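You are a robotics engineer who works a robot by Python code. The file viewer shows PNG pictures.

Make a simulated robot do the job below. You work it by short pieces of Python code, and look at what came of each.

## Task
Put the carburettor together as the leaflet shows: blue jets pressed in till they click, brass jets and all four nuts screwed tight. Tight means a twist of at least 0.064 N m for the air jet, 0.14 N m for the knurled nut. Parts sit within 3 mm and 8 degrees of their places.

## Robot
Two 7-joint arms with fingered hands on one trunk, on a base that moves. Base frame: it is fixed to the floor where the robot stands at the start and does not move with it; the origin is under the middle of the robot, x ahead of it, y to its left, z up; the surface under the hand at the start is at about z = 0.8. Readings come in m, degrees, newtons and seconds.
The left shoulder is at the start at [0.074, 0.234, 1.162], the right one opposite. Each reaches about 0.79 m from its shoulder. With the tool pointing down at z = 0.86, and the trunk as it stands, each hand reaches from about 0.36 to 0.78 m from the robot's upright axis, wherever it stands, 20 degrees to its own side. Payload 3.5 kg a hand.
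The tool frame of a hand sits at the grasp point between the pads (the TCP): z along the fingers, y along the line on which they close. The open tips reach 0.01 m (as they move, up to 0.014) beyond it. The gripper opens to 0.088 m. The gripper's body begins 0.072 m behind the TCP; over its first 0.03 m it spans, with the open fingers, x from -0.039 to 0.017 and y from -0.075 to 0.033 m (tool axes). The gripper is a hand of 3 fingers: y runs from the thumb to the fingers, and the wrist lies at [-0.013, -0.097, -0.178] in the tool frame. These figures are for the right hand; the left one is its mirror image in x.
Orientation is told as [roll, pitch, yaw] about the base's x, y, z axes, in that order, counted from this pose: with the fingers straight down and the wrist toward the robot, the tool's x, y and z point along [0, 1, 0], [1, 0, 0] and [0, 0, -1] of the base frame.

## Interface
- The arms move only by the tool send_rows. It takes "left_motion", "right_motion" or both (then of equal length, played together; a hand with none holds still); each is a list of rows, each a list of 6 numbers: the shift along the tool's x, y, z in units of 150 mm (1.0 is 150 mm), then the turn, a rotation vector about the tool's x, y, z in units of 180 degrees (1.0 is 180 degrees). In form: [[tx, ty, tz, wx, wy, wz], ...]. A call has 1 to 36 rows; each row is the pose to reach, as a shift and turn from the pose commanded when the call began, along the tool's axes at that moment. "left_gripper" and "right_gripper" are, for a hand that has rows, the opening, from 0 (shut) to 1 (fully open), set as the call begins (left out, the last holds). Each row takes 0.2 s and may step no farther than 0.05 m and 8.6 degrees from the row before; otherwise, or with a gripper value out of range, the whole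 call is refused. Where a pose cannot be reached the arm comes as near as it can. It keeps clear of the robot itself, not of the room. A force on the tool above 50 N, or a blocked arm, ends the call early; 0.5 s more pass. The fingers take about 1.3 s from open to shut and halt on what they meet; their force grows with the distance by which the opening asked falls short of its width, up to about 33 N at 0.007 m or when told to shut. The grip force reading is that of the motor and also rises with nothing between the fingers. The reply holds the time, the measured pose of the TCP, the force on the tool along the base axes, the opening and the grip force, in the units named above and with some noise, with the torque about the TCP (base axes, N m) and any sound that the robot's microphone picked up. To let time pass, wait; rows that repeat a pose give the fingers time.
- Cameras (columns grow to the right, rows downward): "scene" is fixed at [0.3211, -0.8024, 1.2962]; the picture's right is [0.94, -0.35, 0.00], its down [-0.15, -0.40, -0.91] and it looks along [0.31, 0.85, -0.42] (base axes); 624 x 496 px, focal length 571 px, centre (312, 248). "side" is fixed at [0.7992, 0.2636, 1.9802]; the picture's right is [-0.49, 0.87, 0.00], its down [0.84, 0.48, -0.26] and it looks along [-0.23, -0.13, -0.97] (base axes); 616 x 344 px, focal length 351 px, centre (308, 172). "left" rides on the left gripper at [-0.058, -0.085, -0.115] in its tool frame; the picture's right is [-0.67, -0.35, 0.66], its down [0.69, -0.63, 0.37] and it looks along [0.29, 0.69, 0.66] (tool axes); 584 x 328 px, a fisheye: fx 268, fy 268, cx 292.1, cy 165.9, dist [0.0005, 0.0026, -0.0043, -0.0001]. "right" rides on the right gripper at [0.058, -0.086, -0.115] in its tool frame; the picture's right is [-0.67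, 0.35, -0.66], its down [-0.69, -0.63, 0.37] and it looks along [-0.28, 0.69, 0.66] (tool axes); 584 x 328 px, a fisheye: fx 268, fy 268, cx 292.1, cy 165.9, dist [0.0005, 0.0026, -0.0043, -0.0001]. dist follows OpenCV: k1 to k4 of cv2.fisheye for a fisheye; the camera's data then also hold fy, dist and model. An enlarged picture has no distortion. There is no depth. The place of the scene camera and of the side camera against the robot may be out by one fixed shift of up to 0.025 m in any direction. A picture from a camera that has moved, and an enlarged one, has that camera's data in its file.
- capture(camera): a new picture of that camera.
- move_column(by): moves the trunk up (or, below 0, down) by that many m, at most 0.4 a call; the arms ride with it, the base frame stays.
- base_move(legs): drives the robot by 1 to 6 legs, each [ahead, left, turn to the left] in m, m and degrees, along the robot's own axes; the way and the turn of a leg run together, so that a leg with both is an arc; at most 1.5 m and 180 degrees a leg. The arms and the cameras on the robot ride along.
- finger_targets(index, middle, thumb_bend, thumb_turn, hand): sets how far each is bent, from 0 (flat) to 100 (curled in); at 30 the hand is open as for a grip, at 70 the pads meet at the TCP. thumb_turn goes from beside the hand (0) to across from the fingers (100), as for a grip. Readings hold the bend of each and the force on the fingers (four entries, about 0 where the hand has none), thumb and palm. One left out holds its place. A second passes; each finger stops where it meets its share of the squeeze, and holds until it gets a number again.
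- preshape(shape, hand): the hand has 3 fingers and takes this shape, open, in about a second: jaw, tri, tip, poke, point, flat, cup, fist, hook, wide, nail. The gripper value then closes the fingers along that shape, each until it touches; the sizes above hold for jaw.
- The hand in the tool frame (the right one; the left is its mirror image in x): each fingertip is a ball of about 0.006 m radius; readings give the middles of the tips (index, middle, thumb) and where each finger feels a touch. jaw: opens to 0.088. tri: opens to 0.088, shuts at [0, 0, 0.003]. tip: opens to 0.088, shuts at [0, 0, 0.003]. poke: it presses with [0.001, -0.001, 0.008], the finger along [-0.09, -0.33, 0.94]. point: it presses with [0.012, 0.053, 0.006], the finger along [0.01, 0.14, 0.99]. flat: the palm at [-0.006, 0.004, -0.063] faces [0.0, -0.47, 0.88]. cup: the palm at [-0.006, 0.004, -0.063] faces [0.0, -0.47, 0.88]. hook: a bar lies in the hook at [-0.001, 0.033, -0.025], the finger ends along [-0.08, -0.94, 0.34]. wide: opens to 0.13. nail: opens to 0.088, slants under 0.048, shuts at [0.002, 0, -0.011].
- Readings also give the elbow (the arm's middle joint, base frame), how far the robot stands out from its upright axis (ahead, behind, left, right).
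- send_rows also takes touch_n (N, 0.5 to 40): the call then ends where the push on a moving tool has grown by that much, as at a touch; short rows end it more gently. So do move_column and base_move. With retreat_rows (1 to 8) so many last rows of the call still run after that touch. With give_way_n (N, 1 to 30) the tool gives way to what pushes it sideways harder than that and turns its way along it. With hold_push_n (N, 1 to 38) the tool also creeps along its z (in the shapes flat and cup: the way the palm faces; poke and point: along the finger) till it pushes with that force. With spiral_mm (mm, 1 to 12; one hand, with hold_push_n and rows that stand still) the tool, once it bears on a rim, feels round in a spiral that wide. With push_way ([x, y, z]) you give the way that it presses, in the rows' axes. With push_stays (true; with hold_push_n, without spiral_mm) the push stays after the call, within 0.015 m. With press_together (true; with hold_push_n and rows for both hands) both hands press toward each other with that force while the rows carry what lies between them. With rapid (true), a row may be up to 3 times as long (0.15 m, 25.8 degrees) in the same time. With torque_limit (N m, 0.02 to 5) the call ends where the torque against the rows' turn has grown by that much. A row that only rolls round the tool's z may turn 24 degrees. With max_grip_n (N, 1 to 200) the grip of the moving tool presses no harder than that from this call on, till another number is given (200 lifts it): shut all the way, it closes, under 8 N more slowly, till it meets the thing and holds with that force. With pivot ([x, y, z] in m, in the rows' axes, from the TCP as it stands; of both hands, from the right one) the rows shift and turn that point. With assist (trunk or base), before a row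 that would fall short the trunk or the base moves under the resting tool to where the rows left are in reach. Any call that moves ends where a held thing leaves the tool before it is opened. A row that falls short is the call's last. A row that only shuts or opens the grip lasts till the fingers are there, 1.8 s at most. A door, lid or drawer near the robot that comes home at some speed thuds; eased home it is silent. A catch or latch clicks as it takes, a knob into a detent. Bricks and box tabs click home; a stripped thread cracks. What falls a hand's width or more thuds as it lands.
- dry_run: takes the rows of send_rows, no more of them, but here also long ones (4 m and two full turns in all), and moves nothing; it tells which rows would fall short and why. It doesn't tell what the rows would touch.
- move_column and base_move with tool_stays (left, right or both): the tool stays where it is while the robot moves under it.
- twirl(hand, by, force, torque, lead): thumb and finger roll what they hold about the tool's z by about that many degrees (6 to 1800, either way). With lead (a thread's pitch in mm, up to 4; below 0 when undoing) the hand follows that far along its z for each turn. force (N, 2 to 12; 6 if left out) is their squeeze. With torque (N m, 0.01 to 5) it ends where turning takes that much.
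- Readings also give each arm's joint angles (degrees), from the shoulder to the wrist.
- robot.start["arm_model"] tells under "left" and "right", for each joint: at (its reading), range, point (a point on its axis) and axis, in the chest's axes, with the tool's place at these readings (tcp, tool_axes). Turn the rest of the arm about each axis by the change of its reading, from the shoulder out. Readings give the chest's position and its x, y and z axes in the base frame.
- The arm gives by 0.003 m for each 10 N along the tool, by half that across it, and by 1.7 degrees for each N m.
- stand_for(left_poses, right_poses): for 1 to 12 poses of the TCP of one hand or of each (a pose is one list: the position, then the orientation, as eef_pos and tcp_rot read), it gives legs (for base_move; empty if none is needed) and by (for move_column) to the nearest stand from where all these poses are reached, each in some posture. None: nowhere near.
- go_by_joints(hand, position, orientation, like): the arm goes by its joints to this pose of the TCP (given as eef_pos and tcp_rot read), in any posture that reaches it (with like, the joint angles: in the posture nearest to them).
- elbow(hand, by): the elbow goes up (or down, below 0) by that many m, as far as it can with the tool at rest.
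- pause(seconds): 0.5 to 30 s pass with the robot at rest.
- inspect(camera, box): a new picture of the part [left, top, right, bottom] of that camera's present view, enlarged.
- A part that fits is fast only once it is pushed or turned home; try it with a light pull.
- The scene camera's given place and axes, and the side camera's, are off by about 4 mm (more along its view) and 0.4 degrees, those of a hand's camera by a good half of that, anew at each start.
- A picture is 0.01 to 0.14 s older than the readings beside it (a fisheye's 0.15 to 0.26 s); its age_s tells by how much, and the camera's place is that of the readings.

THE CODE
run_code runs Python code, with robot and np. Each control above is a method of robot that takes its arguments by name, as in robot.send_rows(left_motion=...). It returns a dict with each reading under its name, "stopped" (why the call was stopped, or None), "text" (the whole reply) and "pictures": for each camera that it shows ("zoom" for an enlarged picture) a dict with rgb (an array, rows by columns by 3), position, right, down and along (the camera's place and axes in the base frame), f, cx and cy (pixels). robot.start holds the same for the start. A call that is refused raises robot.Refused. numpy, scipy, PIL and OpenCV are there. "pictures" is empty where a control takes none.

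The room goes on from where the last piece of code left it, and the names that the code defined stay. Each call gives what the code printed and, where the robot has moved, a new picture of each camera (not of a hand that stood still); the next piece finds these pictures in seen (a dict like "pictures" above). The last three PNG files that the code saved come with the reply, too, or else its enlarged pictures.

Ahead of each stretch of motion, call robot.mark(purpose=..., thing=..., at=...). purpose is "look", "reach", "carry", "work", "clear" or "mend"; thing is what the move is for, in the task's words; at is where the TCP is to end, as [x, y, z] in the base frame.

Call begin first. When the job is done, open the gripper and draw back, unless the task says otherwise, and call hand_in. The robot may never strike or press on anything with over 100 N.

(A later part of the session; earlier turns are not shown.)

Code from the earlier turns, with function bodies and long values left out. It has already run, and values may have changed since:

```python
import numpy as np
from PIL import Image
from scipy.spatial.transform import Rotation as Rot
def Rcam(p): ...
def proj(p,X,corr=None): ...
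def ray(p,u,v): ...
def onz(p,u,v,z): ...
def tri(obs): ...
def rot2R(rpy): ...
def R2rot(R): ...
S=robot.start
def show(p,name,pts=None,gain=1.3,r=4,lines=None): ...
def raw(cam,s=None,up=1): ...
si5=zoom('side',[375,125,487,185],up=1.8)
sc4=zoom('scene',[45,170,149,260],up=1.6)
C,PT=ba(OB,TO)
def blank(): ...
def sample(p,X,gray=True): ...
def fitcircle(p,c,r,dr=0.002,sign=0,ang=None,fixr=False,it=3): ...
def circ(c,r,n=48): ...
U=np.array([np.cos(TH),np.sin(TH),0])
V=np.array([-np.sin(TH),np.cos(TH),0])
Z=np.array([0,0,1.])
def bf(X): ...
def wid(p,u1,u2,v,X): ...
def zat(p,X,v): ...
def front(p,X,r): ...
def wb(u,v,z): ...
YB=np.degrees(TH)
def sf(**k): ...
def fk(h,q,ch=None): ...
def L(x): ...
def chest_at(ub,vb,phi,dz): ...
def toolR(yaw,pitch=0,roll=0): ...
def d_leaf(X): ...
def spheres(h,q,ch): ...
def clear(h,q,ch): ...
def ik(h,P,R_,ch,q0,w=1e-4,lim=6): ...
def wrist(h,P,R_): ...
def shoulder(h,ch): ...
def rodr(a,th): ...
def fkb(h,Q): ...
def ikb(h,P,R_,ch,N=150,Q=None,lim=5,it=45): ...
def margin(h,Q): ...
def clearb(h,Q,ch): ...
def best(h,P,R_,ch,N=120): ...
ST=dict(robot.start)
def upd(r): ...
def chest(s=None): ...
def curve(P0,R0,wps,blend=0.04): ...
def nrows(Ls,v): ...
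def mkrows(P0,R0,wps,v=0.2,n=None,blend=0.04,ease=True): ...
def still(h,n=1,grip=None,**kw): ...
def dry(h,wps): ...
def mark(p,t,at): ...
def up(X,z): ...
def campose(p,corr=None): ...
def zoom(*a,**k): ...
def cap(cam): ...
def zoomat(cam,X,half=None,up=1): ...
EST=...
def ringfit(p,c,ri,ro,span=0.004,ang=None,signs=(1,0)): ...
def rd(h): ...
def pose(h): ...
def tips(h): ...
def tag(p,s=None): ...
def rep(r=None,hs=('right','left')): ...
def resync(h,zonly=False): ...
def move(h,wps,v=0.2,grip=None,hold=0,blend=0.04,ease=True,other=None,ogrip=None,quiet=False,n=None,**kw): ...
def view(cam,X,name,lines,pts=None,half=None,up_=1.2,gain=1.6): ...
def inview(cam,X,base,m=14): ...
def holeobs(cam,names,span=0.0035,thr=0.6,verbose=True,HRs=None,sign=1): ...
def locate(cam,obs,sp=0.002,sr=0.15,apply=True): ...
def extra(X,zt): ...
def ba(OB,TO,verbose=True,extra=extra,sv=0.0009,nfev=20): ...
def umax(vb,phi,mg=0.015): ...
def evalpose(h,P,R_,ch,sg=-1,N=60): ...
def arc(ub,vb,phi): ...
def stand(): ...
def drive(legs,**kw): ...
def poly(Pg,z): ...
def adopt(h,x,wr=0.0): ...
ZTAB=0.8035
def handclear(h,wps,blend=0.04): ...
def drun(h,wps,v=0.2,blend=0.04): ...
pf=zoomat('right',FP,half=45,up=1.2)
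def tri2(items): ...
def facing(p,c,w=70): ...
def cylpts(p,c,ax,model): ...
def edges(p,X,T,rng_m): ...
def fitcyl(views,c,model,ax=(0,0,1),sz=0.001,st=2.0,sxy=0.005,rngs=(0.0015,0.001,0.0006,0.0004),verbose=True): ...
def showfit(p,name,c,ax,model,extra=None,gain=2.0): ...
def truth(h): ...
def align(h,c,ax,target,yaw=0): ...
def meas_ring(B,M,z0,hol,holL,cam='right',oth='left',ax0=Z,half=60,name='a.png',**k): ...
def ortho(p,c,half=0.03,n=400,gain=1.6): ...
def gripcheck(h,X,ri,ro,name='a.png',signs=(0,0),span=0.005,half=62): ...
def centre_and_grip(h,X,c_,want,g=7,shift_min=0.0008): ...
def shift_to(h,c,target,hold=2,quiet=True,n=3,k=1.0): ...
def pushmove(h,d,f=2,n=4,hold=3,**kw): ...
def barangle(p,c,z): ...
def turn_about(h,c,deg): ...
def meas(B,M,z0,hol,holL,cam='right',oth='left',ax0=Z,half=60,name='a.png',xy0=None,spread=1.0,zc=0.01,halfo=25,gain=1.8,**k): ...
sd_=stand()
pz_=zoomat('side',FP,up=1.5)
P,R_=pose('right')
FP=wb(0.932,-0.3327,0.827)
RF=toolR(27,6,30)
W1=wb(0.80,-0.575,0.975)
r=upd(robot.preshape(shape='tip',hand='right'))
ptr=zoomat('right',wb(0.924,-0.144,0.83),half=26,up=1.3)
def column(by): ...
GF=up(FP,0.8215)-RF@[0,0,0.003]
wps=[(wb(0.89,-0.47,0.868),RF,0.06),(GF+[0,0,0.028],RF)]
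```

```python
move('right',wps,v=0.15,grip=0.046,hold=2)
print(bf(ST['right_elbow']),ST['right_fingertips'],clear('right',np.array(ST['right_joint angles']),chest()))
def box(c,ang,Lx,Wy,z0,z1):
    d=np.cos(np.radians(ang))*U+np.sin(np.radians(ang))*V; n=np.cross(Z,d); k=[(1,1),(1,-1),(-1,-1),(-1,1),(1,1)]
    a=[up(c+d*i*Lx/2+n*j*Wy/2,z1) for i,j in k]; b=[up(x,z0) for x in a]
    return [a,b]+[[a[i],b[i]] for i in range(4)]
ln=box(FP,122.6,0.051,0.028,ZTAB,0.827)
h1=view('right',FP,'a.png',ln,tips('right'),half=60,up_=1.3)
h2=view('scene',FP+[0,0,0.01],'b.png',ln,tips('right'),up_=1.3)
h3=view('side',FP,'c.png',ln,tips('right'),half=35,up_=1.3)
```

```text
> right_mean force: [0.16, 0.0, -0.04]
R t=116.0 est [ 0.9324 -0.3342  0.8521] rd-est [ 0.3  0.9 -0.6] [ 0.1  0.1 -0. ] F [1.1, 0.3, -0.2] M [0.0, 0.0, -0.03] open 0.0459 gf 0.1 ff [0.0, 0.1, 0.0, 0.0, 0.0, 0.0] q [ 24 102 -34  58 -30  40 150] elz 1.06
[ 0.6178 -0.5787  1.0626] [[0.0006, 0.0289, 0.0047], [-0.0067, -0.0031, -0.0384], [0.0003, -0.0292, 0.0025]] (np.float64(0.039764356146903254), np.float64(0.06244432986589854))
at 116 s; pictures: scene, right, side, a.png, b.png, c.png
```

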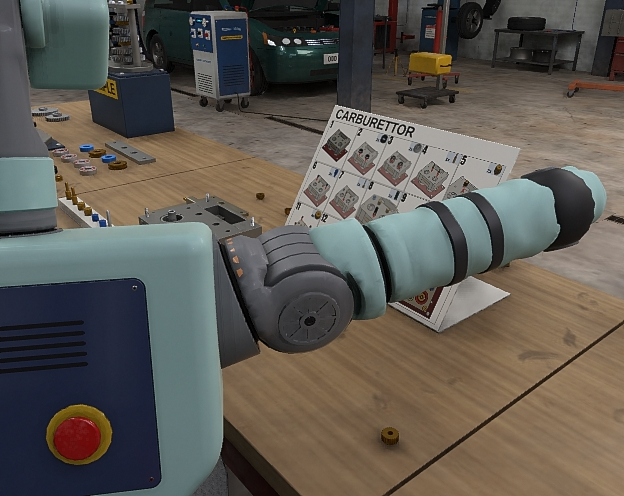

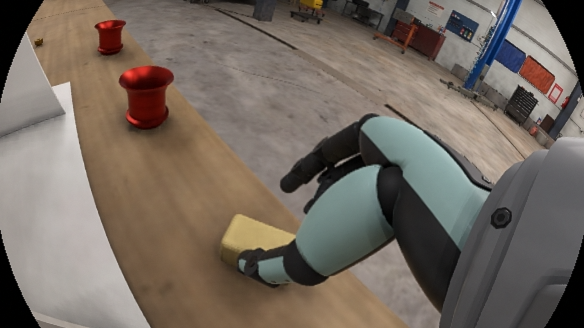

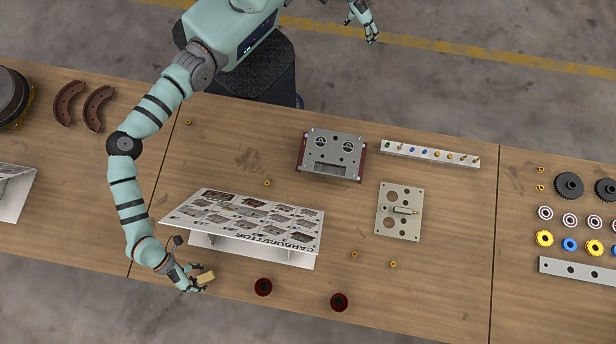

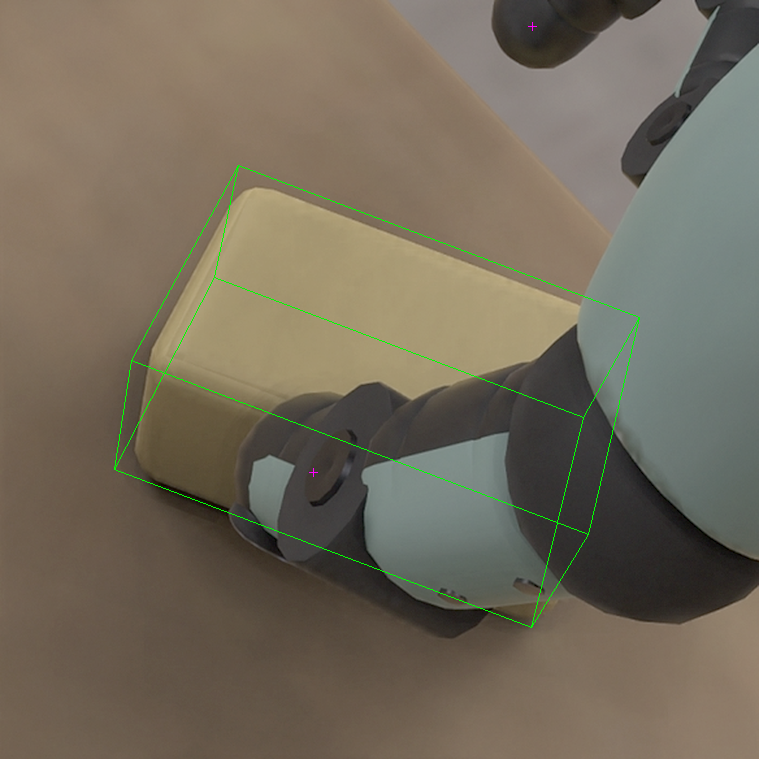

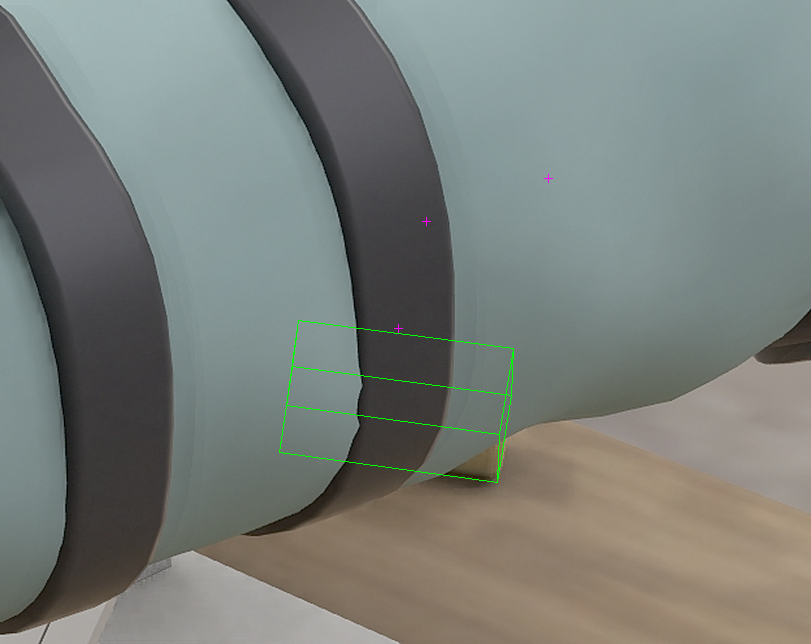

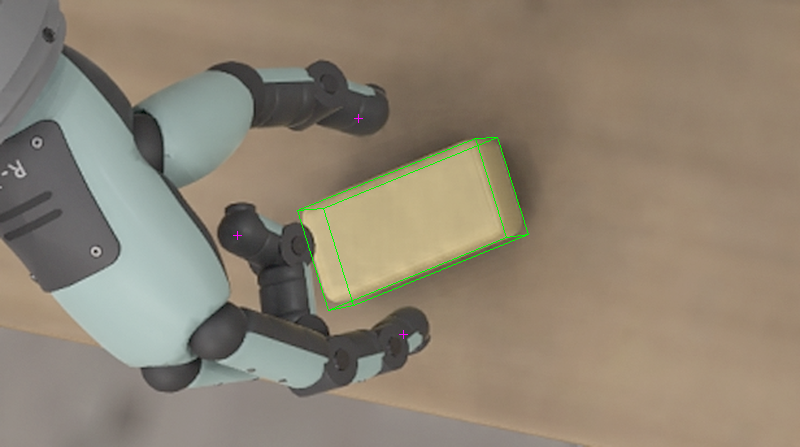

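```python
ptr2=zoomat('right',wb(0.924,-0.144,0.83),half=42,up=1.3)
EST['right']=(pose('right')[0]+0.001*V,RF)
move('right',[(GF,RF)],v=0.06,touch_n=4)
r=still('right',1,grip=0,max_grip_n=7); print(ST['right_fingertips'],(tips('right')-FP)[[0,2]]@np.array([U,V,Z]).T*1000)
h1=view('right',FP,'a.png',ln,tips('right'),half=70,up_=1.3)
h3=view('side',FP,'c.png',ln,tips('right'),half=35,up_=1.3)
```

```text
R t=117.6 est [ 0.9324 -0.3342  0.8241] rd-est [ 0.5  0.5 -0.7] [ 0.1 -0.1  0.1] F [-0.6, -0.1, 0.4] M [0.04, 0.02, -0.01] open 0.0459 gf 0.0 ff [0.1, 0.0, 0.0, 0.0, 0.1, 0.0] q [ 24  99 -34  57 -30  38 148] elz 1.04
  > right_mean force: [-0.07, -0.11, 0.34]
  > right_touch: [[0.0002, 0.0117, 0.0034], -, [0.0003, -0.0161, 0.0038]]
R t=119.3 est [ 0.9324 -0.3342  0.8241] rd-est [ 0.5  0.3 -0.6] [ 0.1 -0.1  0.1] F [0.4, 0.2, -0.6] M [0.01, 0.01, -0.01] open 0.0233 gf 6.9 ff [7.6, 0.0, 0.0, 0.1, 7.7, 0.0] q [ 24  99 -34  57 -30  38 148] elz 1.04
[[0.0005, 0.0159, 0.0024], [-0.0071, -0.0027, -0.0437], [0.0003, -0.0198, 0.0025]] [[ 13.9573   7.2609  -3.0726]
 [-17.604   -8.9587  -6.9898]]
at 119 s; pictures: scene, right, side, a.png, c.png
```

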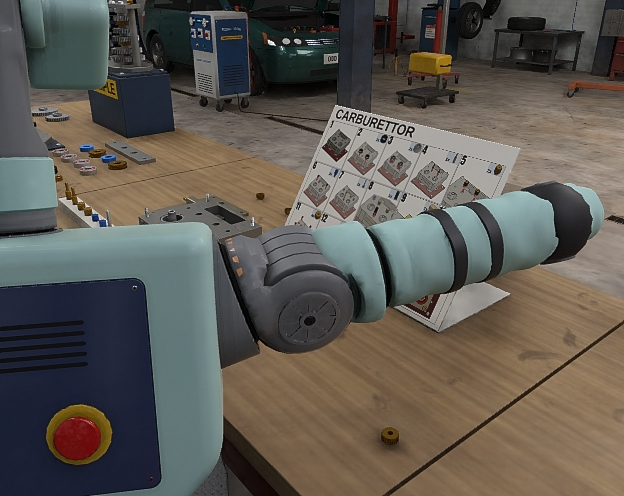

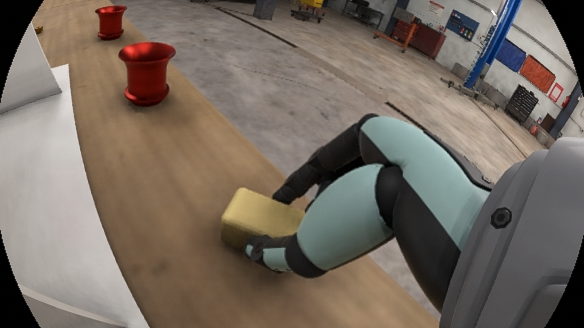

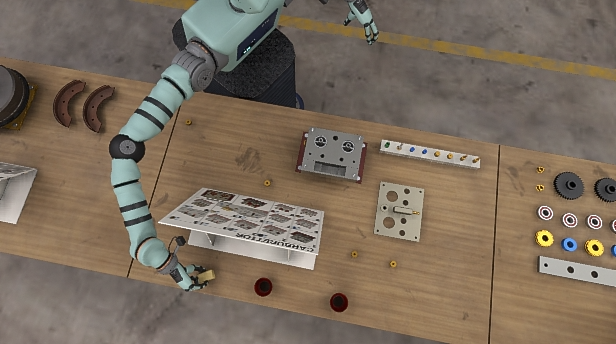

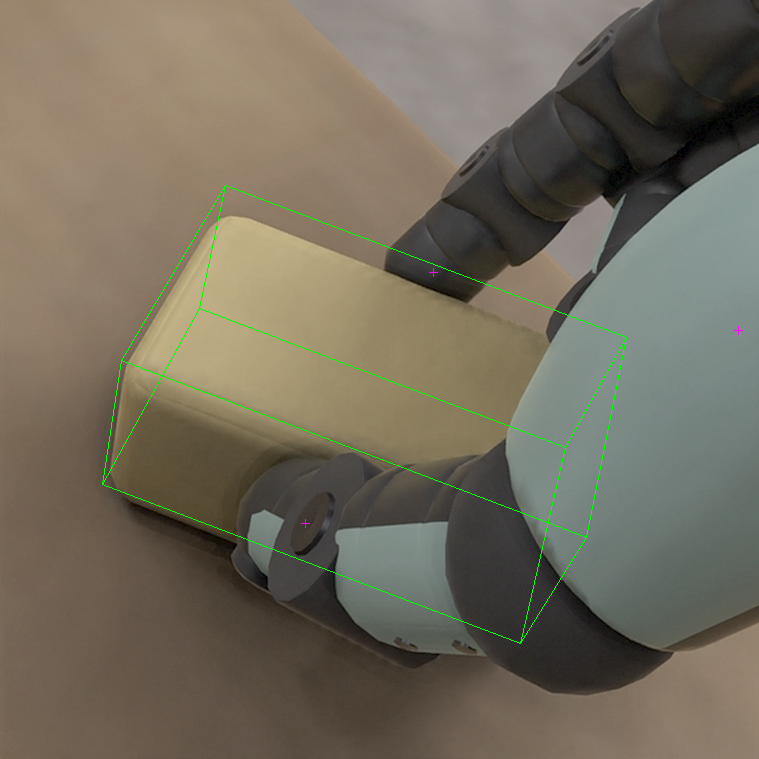

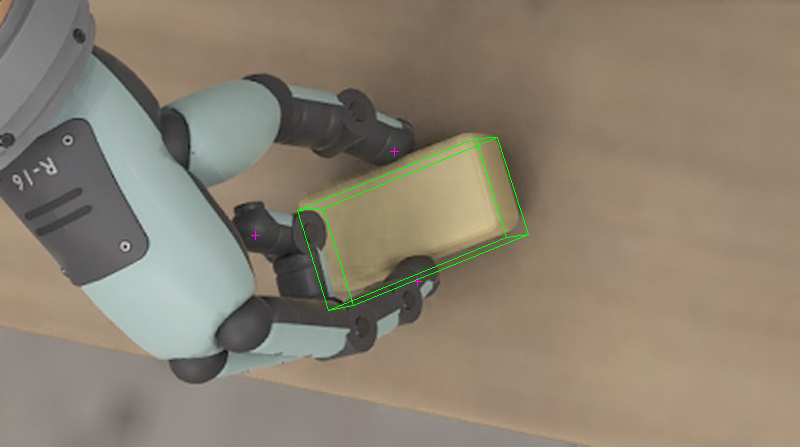

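```python
P,R_=pose('right')
FOFF=((FP-0.0012*U-0.0007*V)-P)@R_; RFrel=R_.T@rot2R([0,0,YB+32.6])     # float's top centre and axes in the tool frame
wps=[(P+[0,0,0.035],R_,0.02),(wb(0.89,-0.47,0.875),R_,0.06),(wb(0.78,-0.57,0.89),toolR(35,6,28),0.08),(wb(0.62,-0.52,0.93),toolR(35,6,28))]
drun('right',wps)
mark('carry','float (held early for step 9)',wps[-1][0])
move('right',wps,v=0.15)
x,y,hd=ST['robot x, y, heading']; Rz=Rot.from_euler('z',hd,degrees=True).as_matrix()
CHL=(Rz.T@(np.array(ST['chest position'])-[x,y,0]),Rz.T@np.array(ST['chest axes']).T); print(CHL)
def chest_low(ub,vb,phi):
    Rz=Rot.from_euler('z',YB+phi,degrees=True).as_matrix(); return wb(ub,vb,0)+Rz@CHL[0],Rz@CHL[1]
for sd in [(-0.05,0.10,0),(-0.02,0.12,-10)]:
    ch=chest_low(*sd); print(sd,bf(shoulder('left',ch)),bf(shoulder('right',ch)))
    for nm,P_,yaw in [('tubeL',up(PT['tubeL'],0.86),0),('spring',up(PT['spring'],0.845),-20),('airR',up(PT['airR'],0.92),-40),('blueR',up(PT['blueR'],0.92),-40),('pump',up(PT['pump'],0.93),-40),('lid',wb(0.69,0.245,0.825),0),('lidB',wb(0.49,-0.01,0.93),-90)]:
        R_=toolR(yaw); print('  ',nm,round(np.linalg.norm(wrist('left',P_,R_)-shoulder('left',ch)),3),best('left',P_,R_,ch))
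    for nm,P_,R_ in [('park',wb(0.47,-0.23,0.95),toolR(10,6,30)),('float',wb(0.533,-0.01,0.915),toolR(-5.6,6,30))]:
        print('  ',nm,round(np.linalg.norm(wrist('right',P_,R_)-shoulder('right',ch)),3),best('right',P_,R_,ch))
blank()
```

```text
14 rows: every row is in reach
leaflet clearance 0.041 at [ 0.915 -0.39   0.866] part 9 wrist-shoulder 0.317 0.544
STOPPED: stopped in row 16 (right hand): the arm was blocked (forearm on something outside); the commanded pose is now the measured one
  > right_touch: [[0.0005, 0.0117, 0.0023], -, [0.0002, -0.0161, 0.003]]
  > the right forearm leant on something, up to 19 N
  > stops so far: 1
  > stopped in row 16 (right hand): the arm was blocked (forearm on something outside); the commanded pose is now the measured one
R t=124.5 est [ 0.7067 -0.5489  0.9097] rd-est [0. 0. 0.] [0. 0. 0.] F [0.0, 0.4, 0.7] M [0.02, 0.0, -0.01] open 0.0222 gf 7.0 ff [6.9, 0.0, 0.0, 0.1, 6.9, 0.1] q [ -20   42   87  108 -124  115  145] elz 0.86
(array([0.0632, 0.0003, 1.0278]), array([[ 0.9545, -0.0014,  0.2982],
       [ 0.0015,  1.    , -0.0004],
       [-0.2982,  0.0008,  0.9545]]))
(-0.05, 0.1, 0) [0.0734 0.334  1.0329] [ 0.0743 -0.1328  1.0342]
   tubeL 0.269  | [ -44.  101.   56.  130. -127.   60. -145.] lf 0.503 (0.350..0.503) tb 0.066 mg 14 elz 1.09 | [-40. 100.  53. 131.  85. -61.  67.] lf 0.503 (0.349..0.503) tb 0.066 mg 13 elz 1.09
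   spring 0.264  | [ 139.   55. -120.  138. -146.   60.  -88.] lf 0.255 (0.255..0.255) tb 0.051 mg 6 elz 1.20 | [  62.   37.  -35.  137.   93. -141.  111.] lf 0.255 (0.255..0.255) tb 0.000 mg 7 elz 0.86
   airR 0.472  | [ 124.   28.  -86.   86. -118.   65. -145.] lf 0.155 (0.155..0.155) tb 0.126 mg 27 elz 1.13 | [  92.   10.  -40.   85.   80. -111.   69.] lf 0.155 (0.155..0.155) tb 0.097 mg 33 elz 0.96
   blueR 0.499  | [ 120.   20.  -79.   77. -124.   72. -150.] lf 0.155 (0.155..0.155) tb 0.126 mg 22 elz 1.10 | [102.  11. -52.  76.  83. -98.  69.] lf 0.155 (0.155..0.155) tb 0.126 mg 34 elz 1.01
   pump 0.403  | [ 119.   35.  -77.  106. -131.   79. -139.] lf 0.219 (0.219..0.219) tb 0.136 mg 33 elz 1.12 | [118.  34. -75. 106.  94. -81.  87.] lf 0.219 (0.219..0.219) tb 0.136 mg 38 elz 1.11
   lid 0.526  | [  99.   44.  -78.   65. -134.   68. -148.] lf 0.193 (0.193..0.193) tb 0.031 mg 24 elz 1.03 | [ 90.  40. -57.  65.  74. -80.  68.] lf 0.193 (0.193..0.193) tb 0.031 mg 63 elz 0.99
   lidB 0.501  | [ 100.   24.  -49.   75. -116.   91.  132.] lf 0.192 (0.192..0.192) tb 0.136 mg 40 elz 1.01 | [  90.   10.  -26.   75.  107. -114.   14.] lf 0.192 (0.192..0.192) tb 0.090 mg 33 elz 0.95
   park 0.375  | [136.  14. 122. 112.  59. 132.  41.] lf 0.187 (0.187..0.187) tb 0.157 mg 25 elz 1.17 | [ 14.  96.  12. 108. 131. -56.  32.] lf 0.187 (0.187..0.187) tb 0.155 mg 33 elz 1.05
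   float 0.34  | [ 111.   76.  -91.  121. -141.   52.  -87.] lf 0.115 (0.115..0.115) tb 0.122 mg 23 elz 1.11 | [ 70.  61. -36. 120.  75. -84. 107.] lf 0.115 (0.115..0.115) tb 0.097 mg 24 elz 0.96
(-0.02, 0.12, -10) [0.1422 0.329  1.0329] [ 0.062  -0.1309  1.0342]
   tubeL 0.218 none
   spring 0.202 none
   airR 0.419  | [ 131.   40.  -97.  101. -118.   62. -128.] lf 0.155 (0.155..0.155) tb 0.126 mg 39 elz 1.17 | [ 147.   35. -117.  101.  100.  -42.   82.] lf 0.155 (0.155..0.155) tb 0.126 mg 23 elz 1.23
   blueR 0.448  | [ 150.   25. -121.   92.  -89.   37. -122.] lf 0.155 (0.154..0.155) tb 0.126 mg 20 elz 1.24 | [104.  26. -61.  93.  89. -98.  87.] lf 0.155 (0.155..0.155) tb 0.126 mg 49 elz 1.04
   pump 0.354  | [ 133.   45.  -93.  118. -124.   70. -118.] lf 0.219 (0.219..0.219) tb 0.136 mg 26 elz 1.19 | [  86.   22.  -39.  117.  102. -141.  110.] lf 0.219 (0.219..0.219) tb 0.078 mg 23 elz 0.94
   lid 0.457  | [ 67.  -0.  28.  88. 124. 115. 138.] lf 0.193 (0.193..0.193) tb -0.026 mg 23 elz 0.84 | [  66.   45.  -26.   88.   67. -105.   76.] lf 0.193 (0.193..0.193) tb 0.031 mg 56 elz 0.90
   lidB 0.441  | [  91.   35.  -44.   94. -123.   94.  145.] lf 0.192 (0.192..0.192) tb 0.127 mg 27 elz 0.99 | [  77.    6.   -9.   93.  110. -144.   38.] lf 0.192 (0.192..0.192) tb 0.026 mg 20 elz 0.89
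   park 0.386  | [-17. 131.  22. 102. -13.  35. 142.] lf 0.187 (0.187..0.187) tb 0.157 mg 16 elz 1.19 | [ 135.    3.  122.  109.  -14. -139.  -34.] lf 0.187 (0.187..0.187) tb 0.157 mg 25 elz 1.15
   float 0.352  | [  96.   63.  -69.  118. -143.   63. -103.] lf 0.115 (0.115..0.115) tb 0.122 mg 21 elz 1.05 | [108.  65. -84. 118.  68. -53. 116.] lf 0.115 (0.115..0.115) tb 0.122 mg 26 elz 1.10
at 124 s; pictures: scene, right, side, z.png
```

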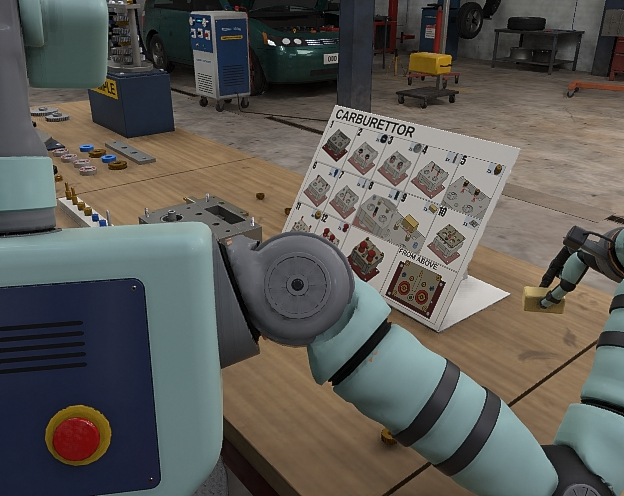

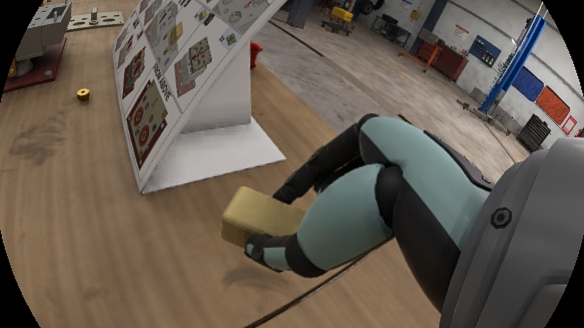

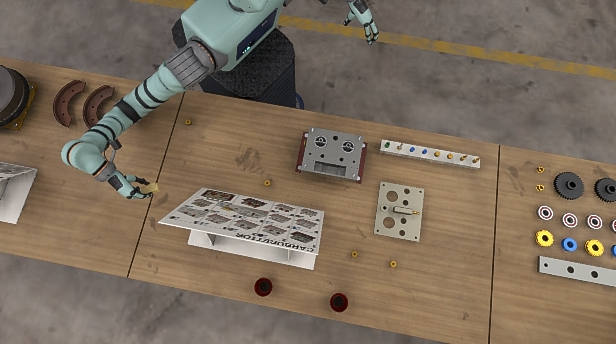

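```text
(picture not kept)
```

```python
print(bf(ST['right_elbow']))
a=zoom('side',[30,60,200,160],up=1.4); show(a,'a.png',[ST['right_elbow']])
s0=Image.fromarray(S['pictures']['side']['rgb']).crop((30,60,200,160)).resize((680,400),Image.LANCZOS); s0.save('b.png')
```

```text
[ 0.4459 -0.724   0.8623]
at 124 s; pictures: a.png, b.png
```

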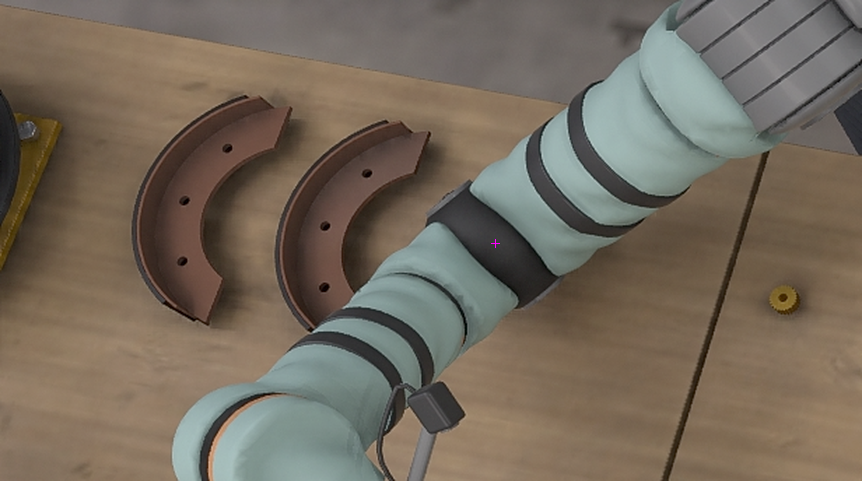

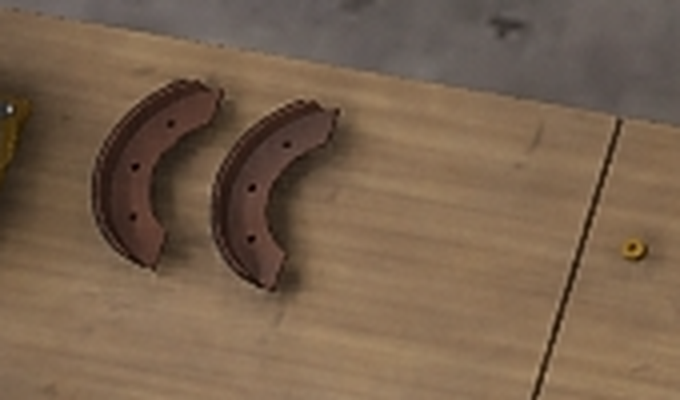

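```python
def family(h,P,R_,ch,sg=None,N=400,step=12):
    Q=ikb(h,P,R_,ch,N,lim=0)
    if not len(Q): print('none'); return
    dl,dt,el=clearb(h,Q,ch); sh=shoulder(h,ch); W=wrist(h,P,R_); a=(W-sh)/np.linalg.norm(W-sh)
    e1=Z-a*a[2]; e1/=np.linalg.norm(e1); e2=np.cross(a,e1)*(1 if h=='right' else -1); ang=np.degrees(np.arctan2((el-sh)@e2,(el-sh)@e1))
    for s in ([sg] if sg else (1,-1)):
        for a0 in range(20,181,step*2):
            k=np.where((np.sign(Q[:,5])==s)&(abs(ang-a0)<step))[0]
            if len(k): i=k[abs(ang[k]-a0).argmin()]; print('  swivel',round(ang[i]),Q[i].round(0),'elbow',bf(el[i]).round(2),'tb',dt[i].round(3))
family('right',*pose('right'),chest())
mark('mend','right elbow that leant on the bench',pose('right')[0]+[0,0,0.11])
r=upd(robot.elbow(hand='right',by=0.06)); rep(r,('right',))
```

```text
swivel 94 [-60.  49.  74. 108. -74.  65. 153.] elbow [ 0.4  -0.79  1.03] tb 0.117
  swivel 119 [ -38.   44.   80.  108. -101.   89.  154.] elbow [ 0.42 -0.77  0.93] tb 0.068
  swivel 136 [ -23.   43.   85.  108. -119.  109.  148.] elbow [ 0.44 -0.73  0.88] tb 0.014
  swivel 164 [   1.   42.   93.  108. -163.  152.  119.] elbow [ 0.5  -0.65  0.82] tb -0.041
  swivel 91 [-63.  50.  74. 108. 143. -62.   5.] elbow [ 0.4  -0.79  1.04] tb 0.117
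  swivel 116 [-40.  45.  79. 108. 132. -87.  25.] elbow [ 0.41 -0.77  0.94] tb 0.076
  swivel 138 [ -21.   42.   86.  108.  131. -112.   40.] elbow [ 0.45 -0.73  0.87] tb 0.007
  swivel 164 [   1.   42.   93.  108.  144. -152.   66.] elbow [ 0.5  -0.65  0.82] tb -0.041
  > right_touch: [[0.0005, 0.0119, 0.0028], -, [0.0004, -0.0161, 0.0028]]
  > stops so far: 1
R t=125.5 est [ 0.7067 -0.5489  0.9097] rd-est [-1.5 -0.3 -1.6] [-0.1  0.1  0.2] F [-0.7, 0.4, -1.2] M [-0.03, 0.01, -0.02] open 0.0217 gf 7.7 ff [6.8, 0.0, 0.0, 0.0, 6.9, 0.0] q [ -36   44   81  108 -104   93  153] elz 0.92
at 126 s; pictures: scene, side
```

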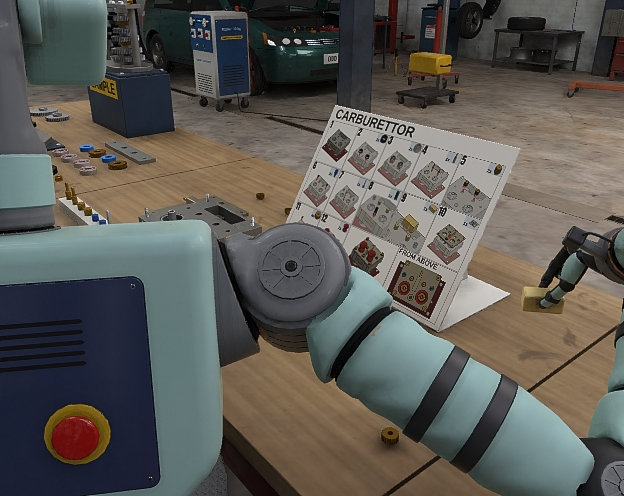

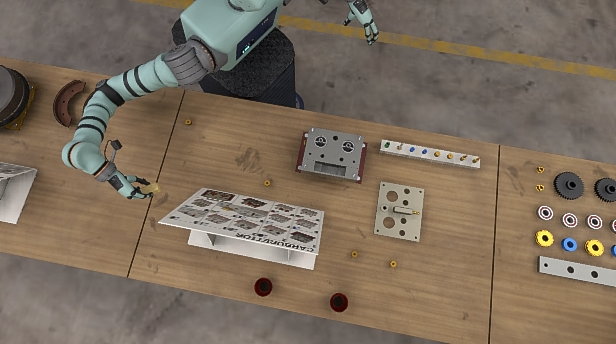

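```python
column(0.11)
assert ST['right_elbow'][2]>0.95
lg=arc(-0.02,0.10,0); print(lg)
mark('reach','brass tubes in the rack (step 4)',up(PT['tubeR'],0.865))
drive([lg])
print(bf(ST['right_elbow']))
```

```text
> right_touch: [[0.0005, 0.0129, 0.003], -, [-0.001, -0.0149, 0.0035]]
  > stops so far: 1
R t=127.5 est [ 0.7067 -0.5489  1.0197] rd-est [-0.9 -0.  -2.8] [-0.   0.3  0.2] F [-0.7, 0.5, -0.3] M [0.01, 0.01, -0.01] open 0.0213 gf 7.4 ff [7.5, 0.0, 0.1, 0.0, 7.6, 0.1] q [-46  52  70 107 -98  78 161] elz 1.07
L t=127.5 est [0.1281 0.0017 1.1458] rd-est [-0.5 -0.2 -0.8] [0.1 0.3 0.3] F [-0.1, 0.7, 1.0] M [-0.02, 0.01, 0.03] open 0.0875 gf 0.0 ff [0.0, 0.0, 0.0, 0.0, 0.0, 0.0] q [ 112   83  -68  131  119 -103  108] elz 1.29
dz 0.11 [0.2207, -0.39, 1.148] [0.1908, 0.9715, -0.1409] [-0.226, 0.228]
[0.20286166156173632, 0.5510617819390944, -59.773053440861275]
  > right_touch: [[0.0005, 0.0128, 0.0028], -, [0.0004, -0.0156, 0.0033]]
  > stops so far: 1
  > cut short: leg 1
R t=130.9 est [ 0.2233 -0.4887  1.0197] rd-est [-3.1 -3.5 -0.3] [ 0.2 -0.1  0.1] F [-0.8, 0.8, -0.1] M [0.01, 0.01, 0.0] open 0.0212 gf 7.0 ff [6.7, 0.1, 0.0, 0.0, 6.7, 0.1] q [-46  52  70 107 -98  78 161] elz 1.07
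L t=130.9 est [0.3918 0.292  1.1458] rd-est [-1.7 -4.   0.5] [0.3 0.1 0. ] F [0.2, -1.0, -0.3] M [-0.03, 0.02, -0.01] open 0.0875 gf 0.0 ff [0.0, 0.0, 0.1, 0.1, 0.0, 0.1] q [ 112   83  -68  131  120 -103  108] elz 1.29
stand [-0.0243  0.101   1.1731]
[-0.1481 -0.3768  1.0732]
at 131 s; pictures: scene, right, left, side
```

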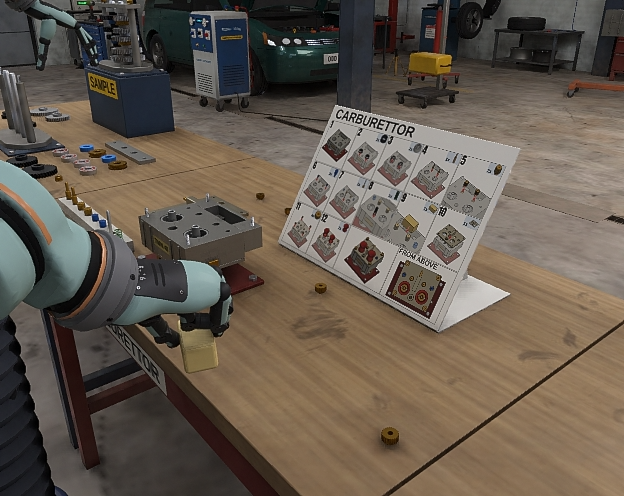

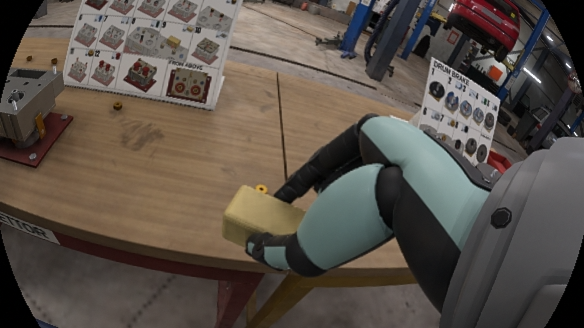

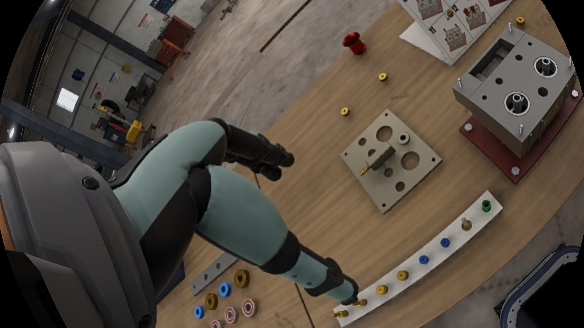

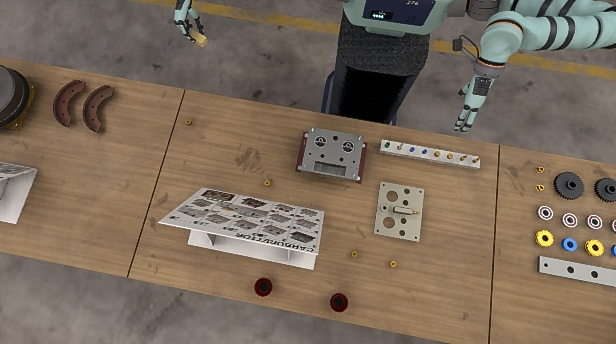

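```python
for h in EST: EST[h]=((rd(h)[0]+EST[h][0])/2,Rot.from_matrix([rd(h)[1],EST[h][1]]).mean().as_matrix())
oL=holeobs('left',['pump','airL','airR','blueL','blueR'],span=0.006); x=locate('left',oL,sr=0.15)
lr=zoomat('left',wb(0.395,0.30,0.84),half=95,up=1.7)
for k in ('tubeL','tubeR','air2','air1','blue2','blue1','plunger','spring'):
    pass
RK=['tubeL','tubeR','air2','air1','blue2','blue1','plunger','spring']
for n,(a_,b_) in {'tubeL':((228,106),(1037,337)),'tubeR':((283,148),(909,314)),'air2':((357,290),(750,315)),'air1':((418,338),(624,292)),'blue2':((481,394),(497,272)),'blue1':((547,447),(372,249)),'plunger':((592,355),(275,194)),'spring':((686,530),(129,199))}.items():
    PT[n],e=tri([(sc4,*a_),(si5,*b_)]); print(n,bf(PT[n]),e)
show(lr,'a.png',[PT[k] for k in RK],gain=1.4)
ll=zoomat('left',wb(0.63,0.245,0.81),half=58,up=1.6); show(ll,'b.png',gain=1.4)
```

```text
pump score 1.0 d [0.86 1.39] res 0.06
    airL score 1.0 d [0.79 1.18] res 0.04
    airR score 1.0 d [0.7  1.22] res 0.04
    blueL score 1.0 d [0.63 1.18] res 0.04
    blueR score 1.0 d [0.56 1.34] res 0.04
  locate left dpos(bench) [-1.63 -1.29  1.39] drot [ 0.02  0.09 -0.11] res mm 0.13
tubeL [0.3959 0.4686 0.8679] [np.float64(0.08), np.float64(0.08)]
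tubeR [0.3958 0.4262 0.8677] [np.float64(0.26), np.float64(0.26)]
air2 [0.3956 0.3837 0.8413] [np.float64(0.22), np.float64(0.22)]
air1 [0.3955 0.3406 0.8414] [np.float64(0.4), np.float64(0.4)]
blue2 [0.3954 0.2978 0.8397] [np.float64(0.15), np.float64(0.15)]
blue1 [0.3952 0.2547 0.8397] [np.float64(0.22), np.float64(0.22)]
plunger [0.3954 0.2122 0.8755] [np.float64(0.23), np.float64(0.23)]
spring [0.3953 0.1692 0.847 ] [np.float64(0.14), np.float64(0.14)]
at 131 s; pictures: a.png, b.png
```

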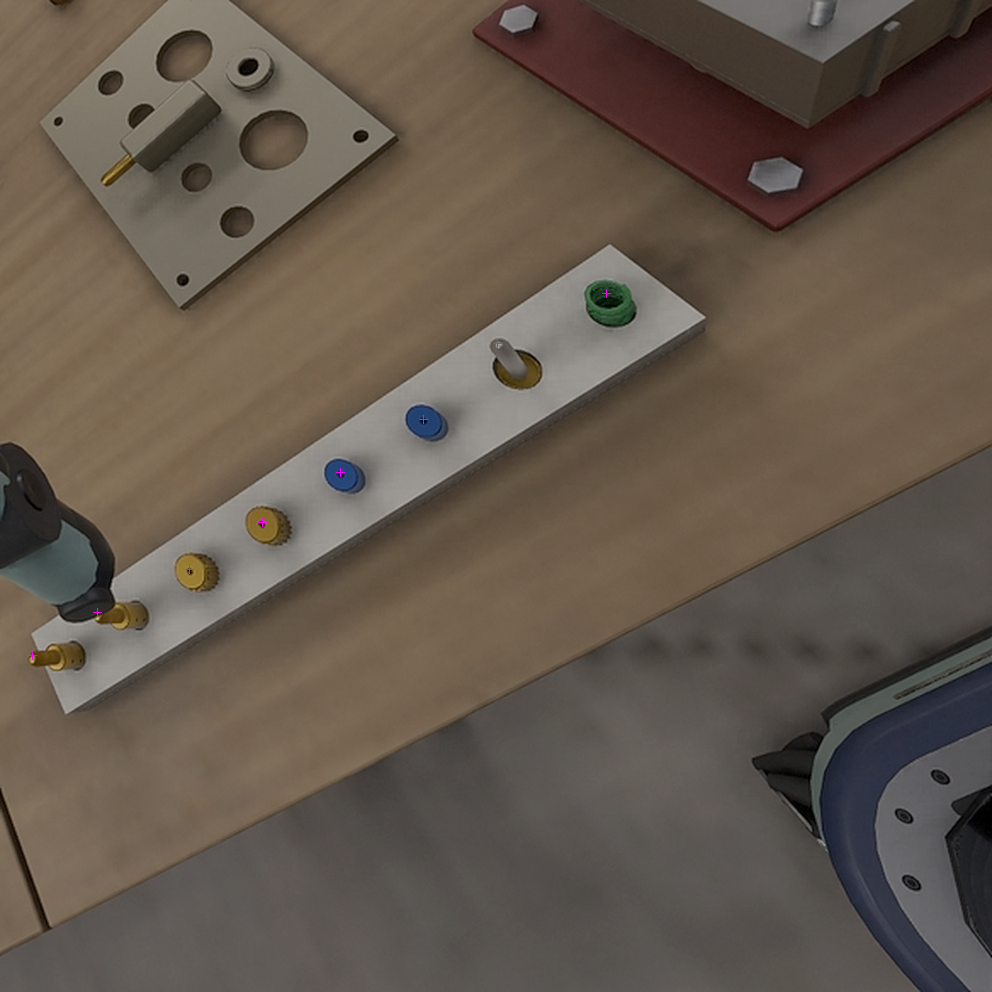

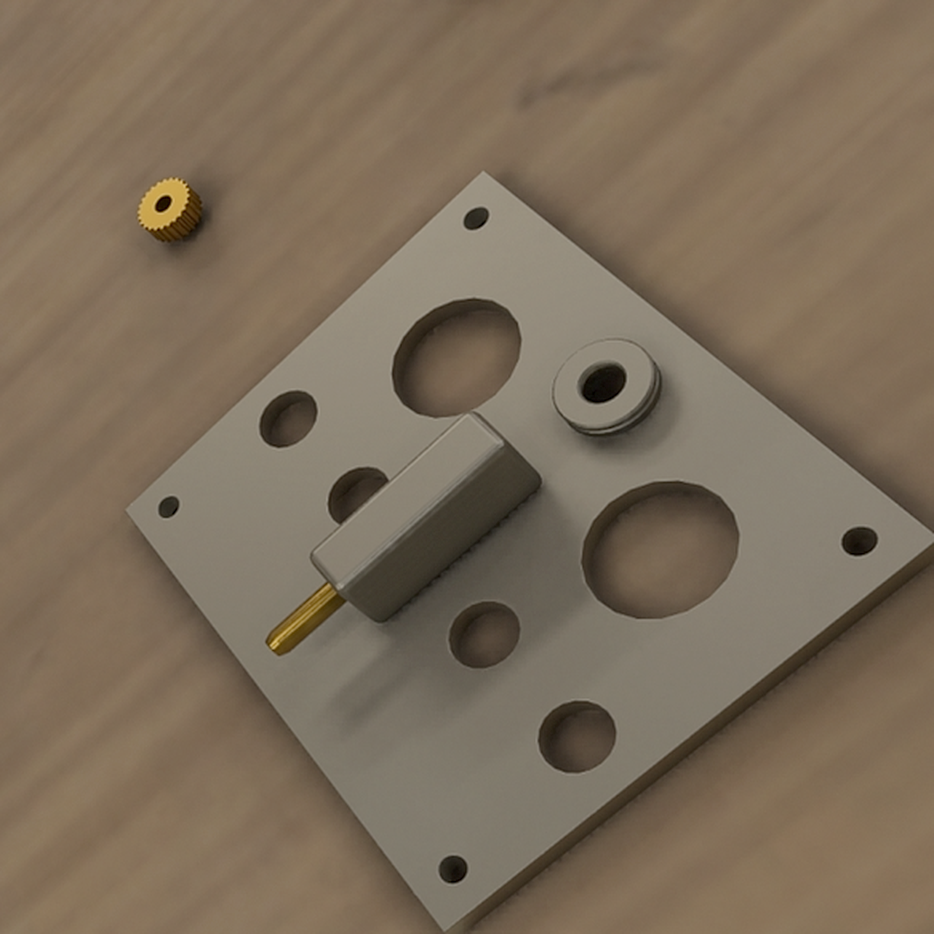

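```python
EST['left']=(truth('left'),pose('left')[1])
ZR=0.8263
R1=toolR(-30); X=PT['tubeR']; G=up(X,0.8425)-R1@[0.0015,0,0]
P,R_=pose('left')
wps=[(up(G,0.93),R1,0.05),(G,R1)]
drun('left',wps); family('left',G,R1,chest(),sg=-1)
mark('reach','brass tube (step 4)',G)
move('left',wps,v=0.18,grip=0.027,hold=2)
TUBE=[('s',.0058,.024,.039),('s',.0033,.042,.057),('c',.0058,.0398,1,90)]
pz=zoomat('left',up(X,0.845),half=45,up=1.3); ps=zoomat('scene',up(X,0.845),up=1.3)
b0=up(X,0.8052)
showfit(pz,'a.png',b0,Z,TUBE,[circ(up(X,ZR),0.0066)],1.5); show(ps,'b.png',np.r_[tips('left'),[X]],gain=1.5)
```

```text
11 rows: every row is in reach
leaflet clearance 0.444 at [0.395 0.425 0.842] part 2 wrist-shoulder 0.269 0.345
  swivel 28 [-58. 145.  19. 113. -53. -14. 172.] elbow [0.2  0.54 1.28] tb 0.048
  swivel 43 [ 107.   87. -140.  119.   15.  -12.   88.] elbow [0.17 0.59 1.24] tb 0.048
  swivel 68 [ 49.  93. -70. 120.  69. -29.  33.] elbow [0.12 0.63 1.17] tb 0.048
  swivel 91 [ 15.  79. -25. 119.  79. -50.  23.] elbow [0.08 0.63 1.08] tb 0.048
  swivel 113 [  7.  61.  -6. 118.  82. -72.  18.] elbow [0.06 0.6  0.99] tb 0.048
  swivel 143 [   9.   34.   11.  118.   83. -102.   14.] elbow [0.06 0.51 0.9 ] tb 0.036
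  swivel 161 [  13.   19.   21.  119.   82. -119.   12.] elbow [0.08 0.44 0.87] tb 0.004
  > left_mean force: [0.25, 0.1, 0.13]
  > right_touch: [[-0.0001, 0.0124, 0.0032], -, [-0.0001, -0.0145, 0.0017]]
  > stops so far: 1
L t=134.4 est [0.3951 0.4249 0.8425] rd-est [-0.6  3.2  1.9] [-0.  -0.1  0.2] F [0.4, -0.7, -0.2] M [-0.02, 0.02, -0.01] open 0.0264 gf 0.0 ff [0.1, 0.0, 0.1, 0.0, 0.0, 0.0] q [ 54  95 -76 122  66 -27  35] elz 1.18
at 134 s; pictures: scene, left, side, a.png, b.png
```

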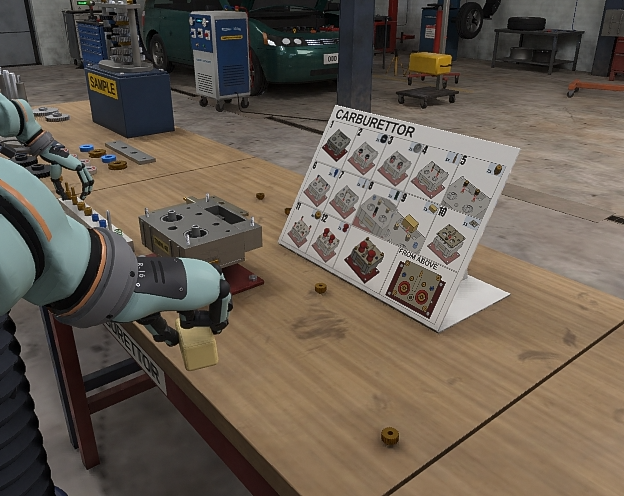

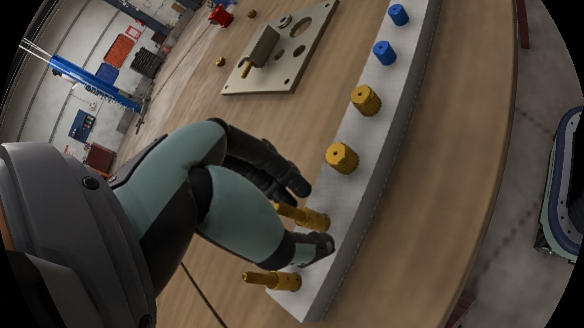

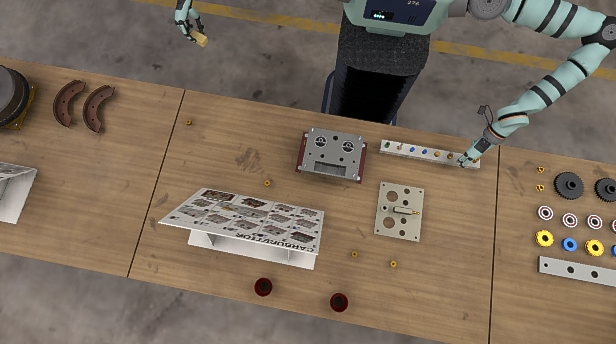

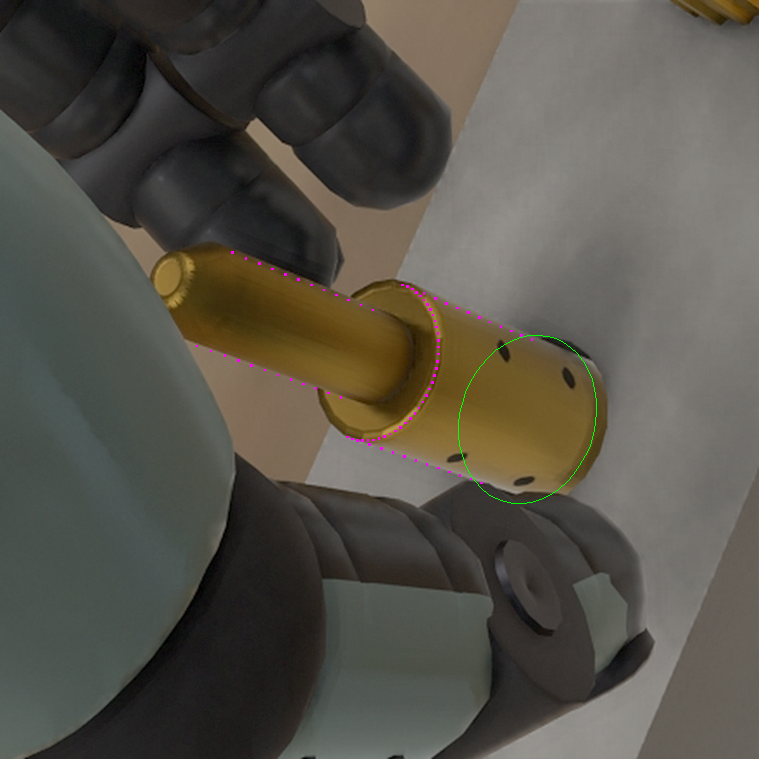

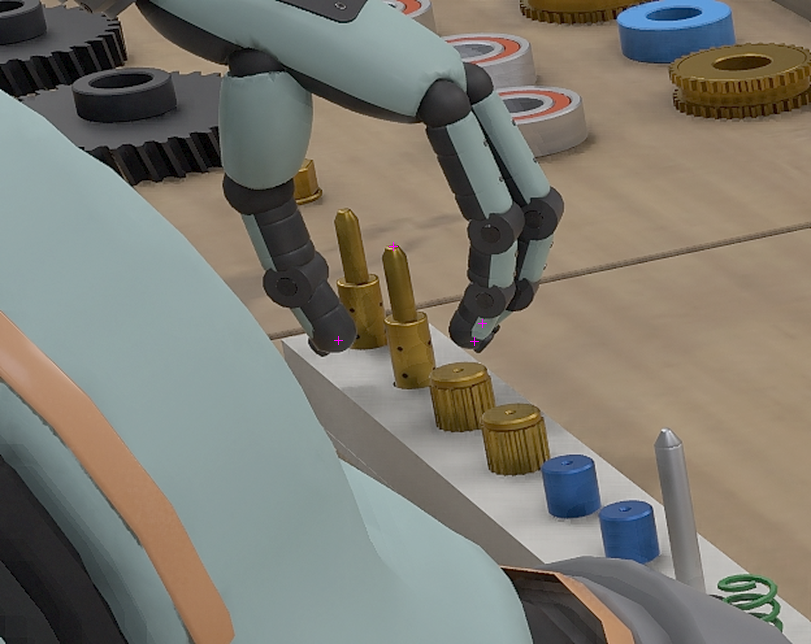

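```python
RH={'air2':.0012,'air1':.0012,'blue2':.001,'blue1':.001}
pw=zoomat('left',wb(0.395,0.36,0.84),half=75,up=1.6); show(pw,'a.png',[PT[k] for k in RK],gain=1.5)
o=holeobs('left',list(RH),HRs=RH,span=0.003,thr=0.5)
```

```text
air2 score 0.9 d [-0.91 -0.12] res 0.21
    air1 score 0.86 d [-0.99  0.62] res 0.28
    blue2 score 0.97 d [-1.65  1.28] res 0.08
at 134 s; pictures: a.png
```

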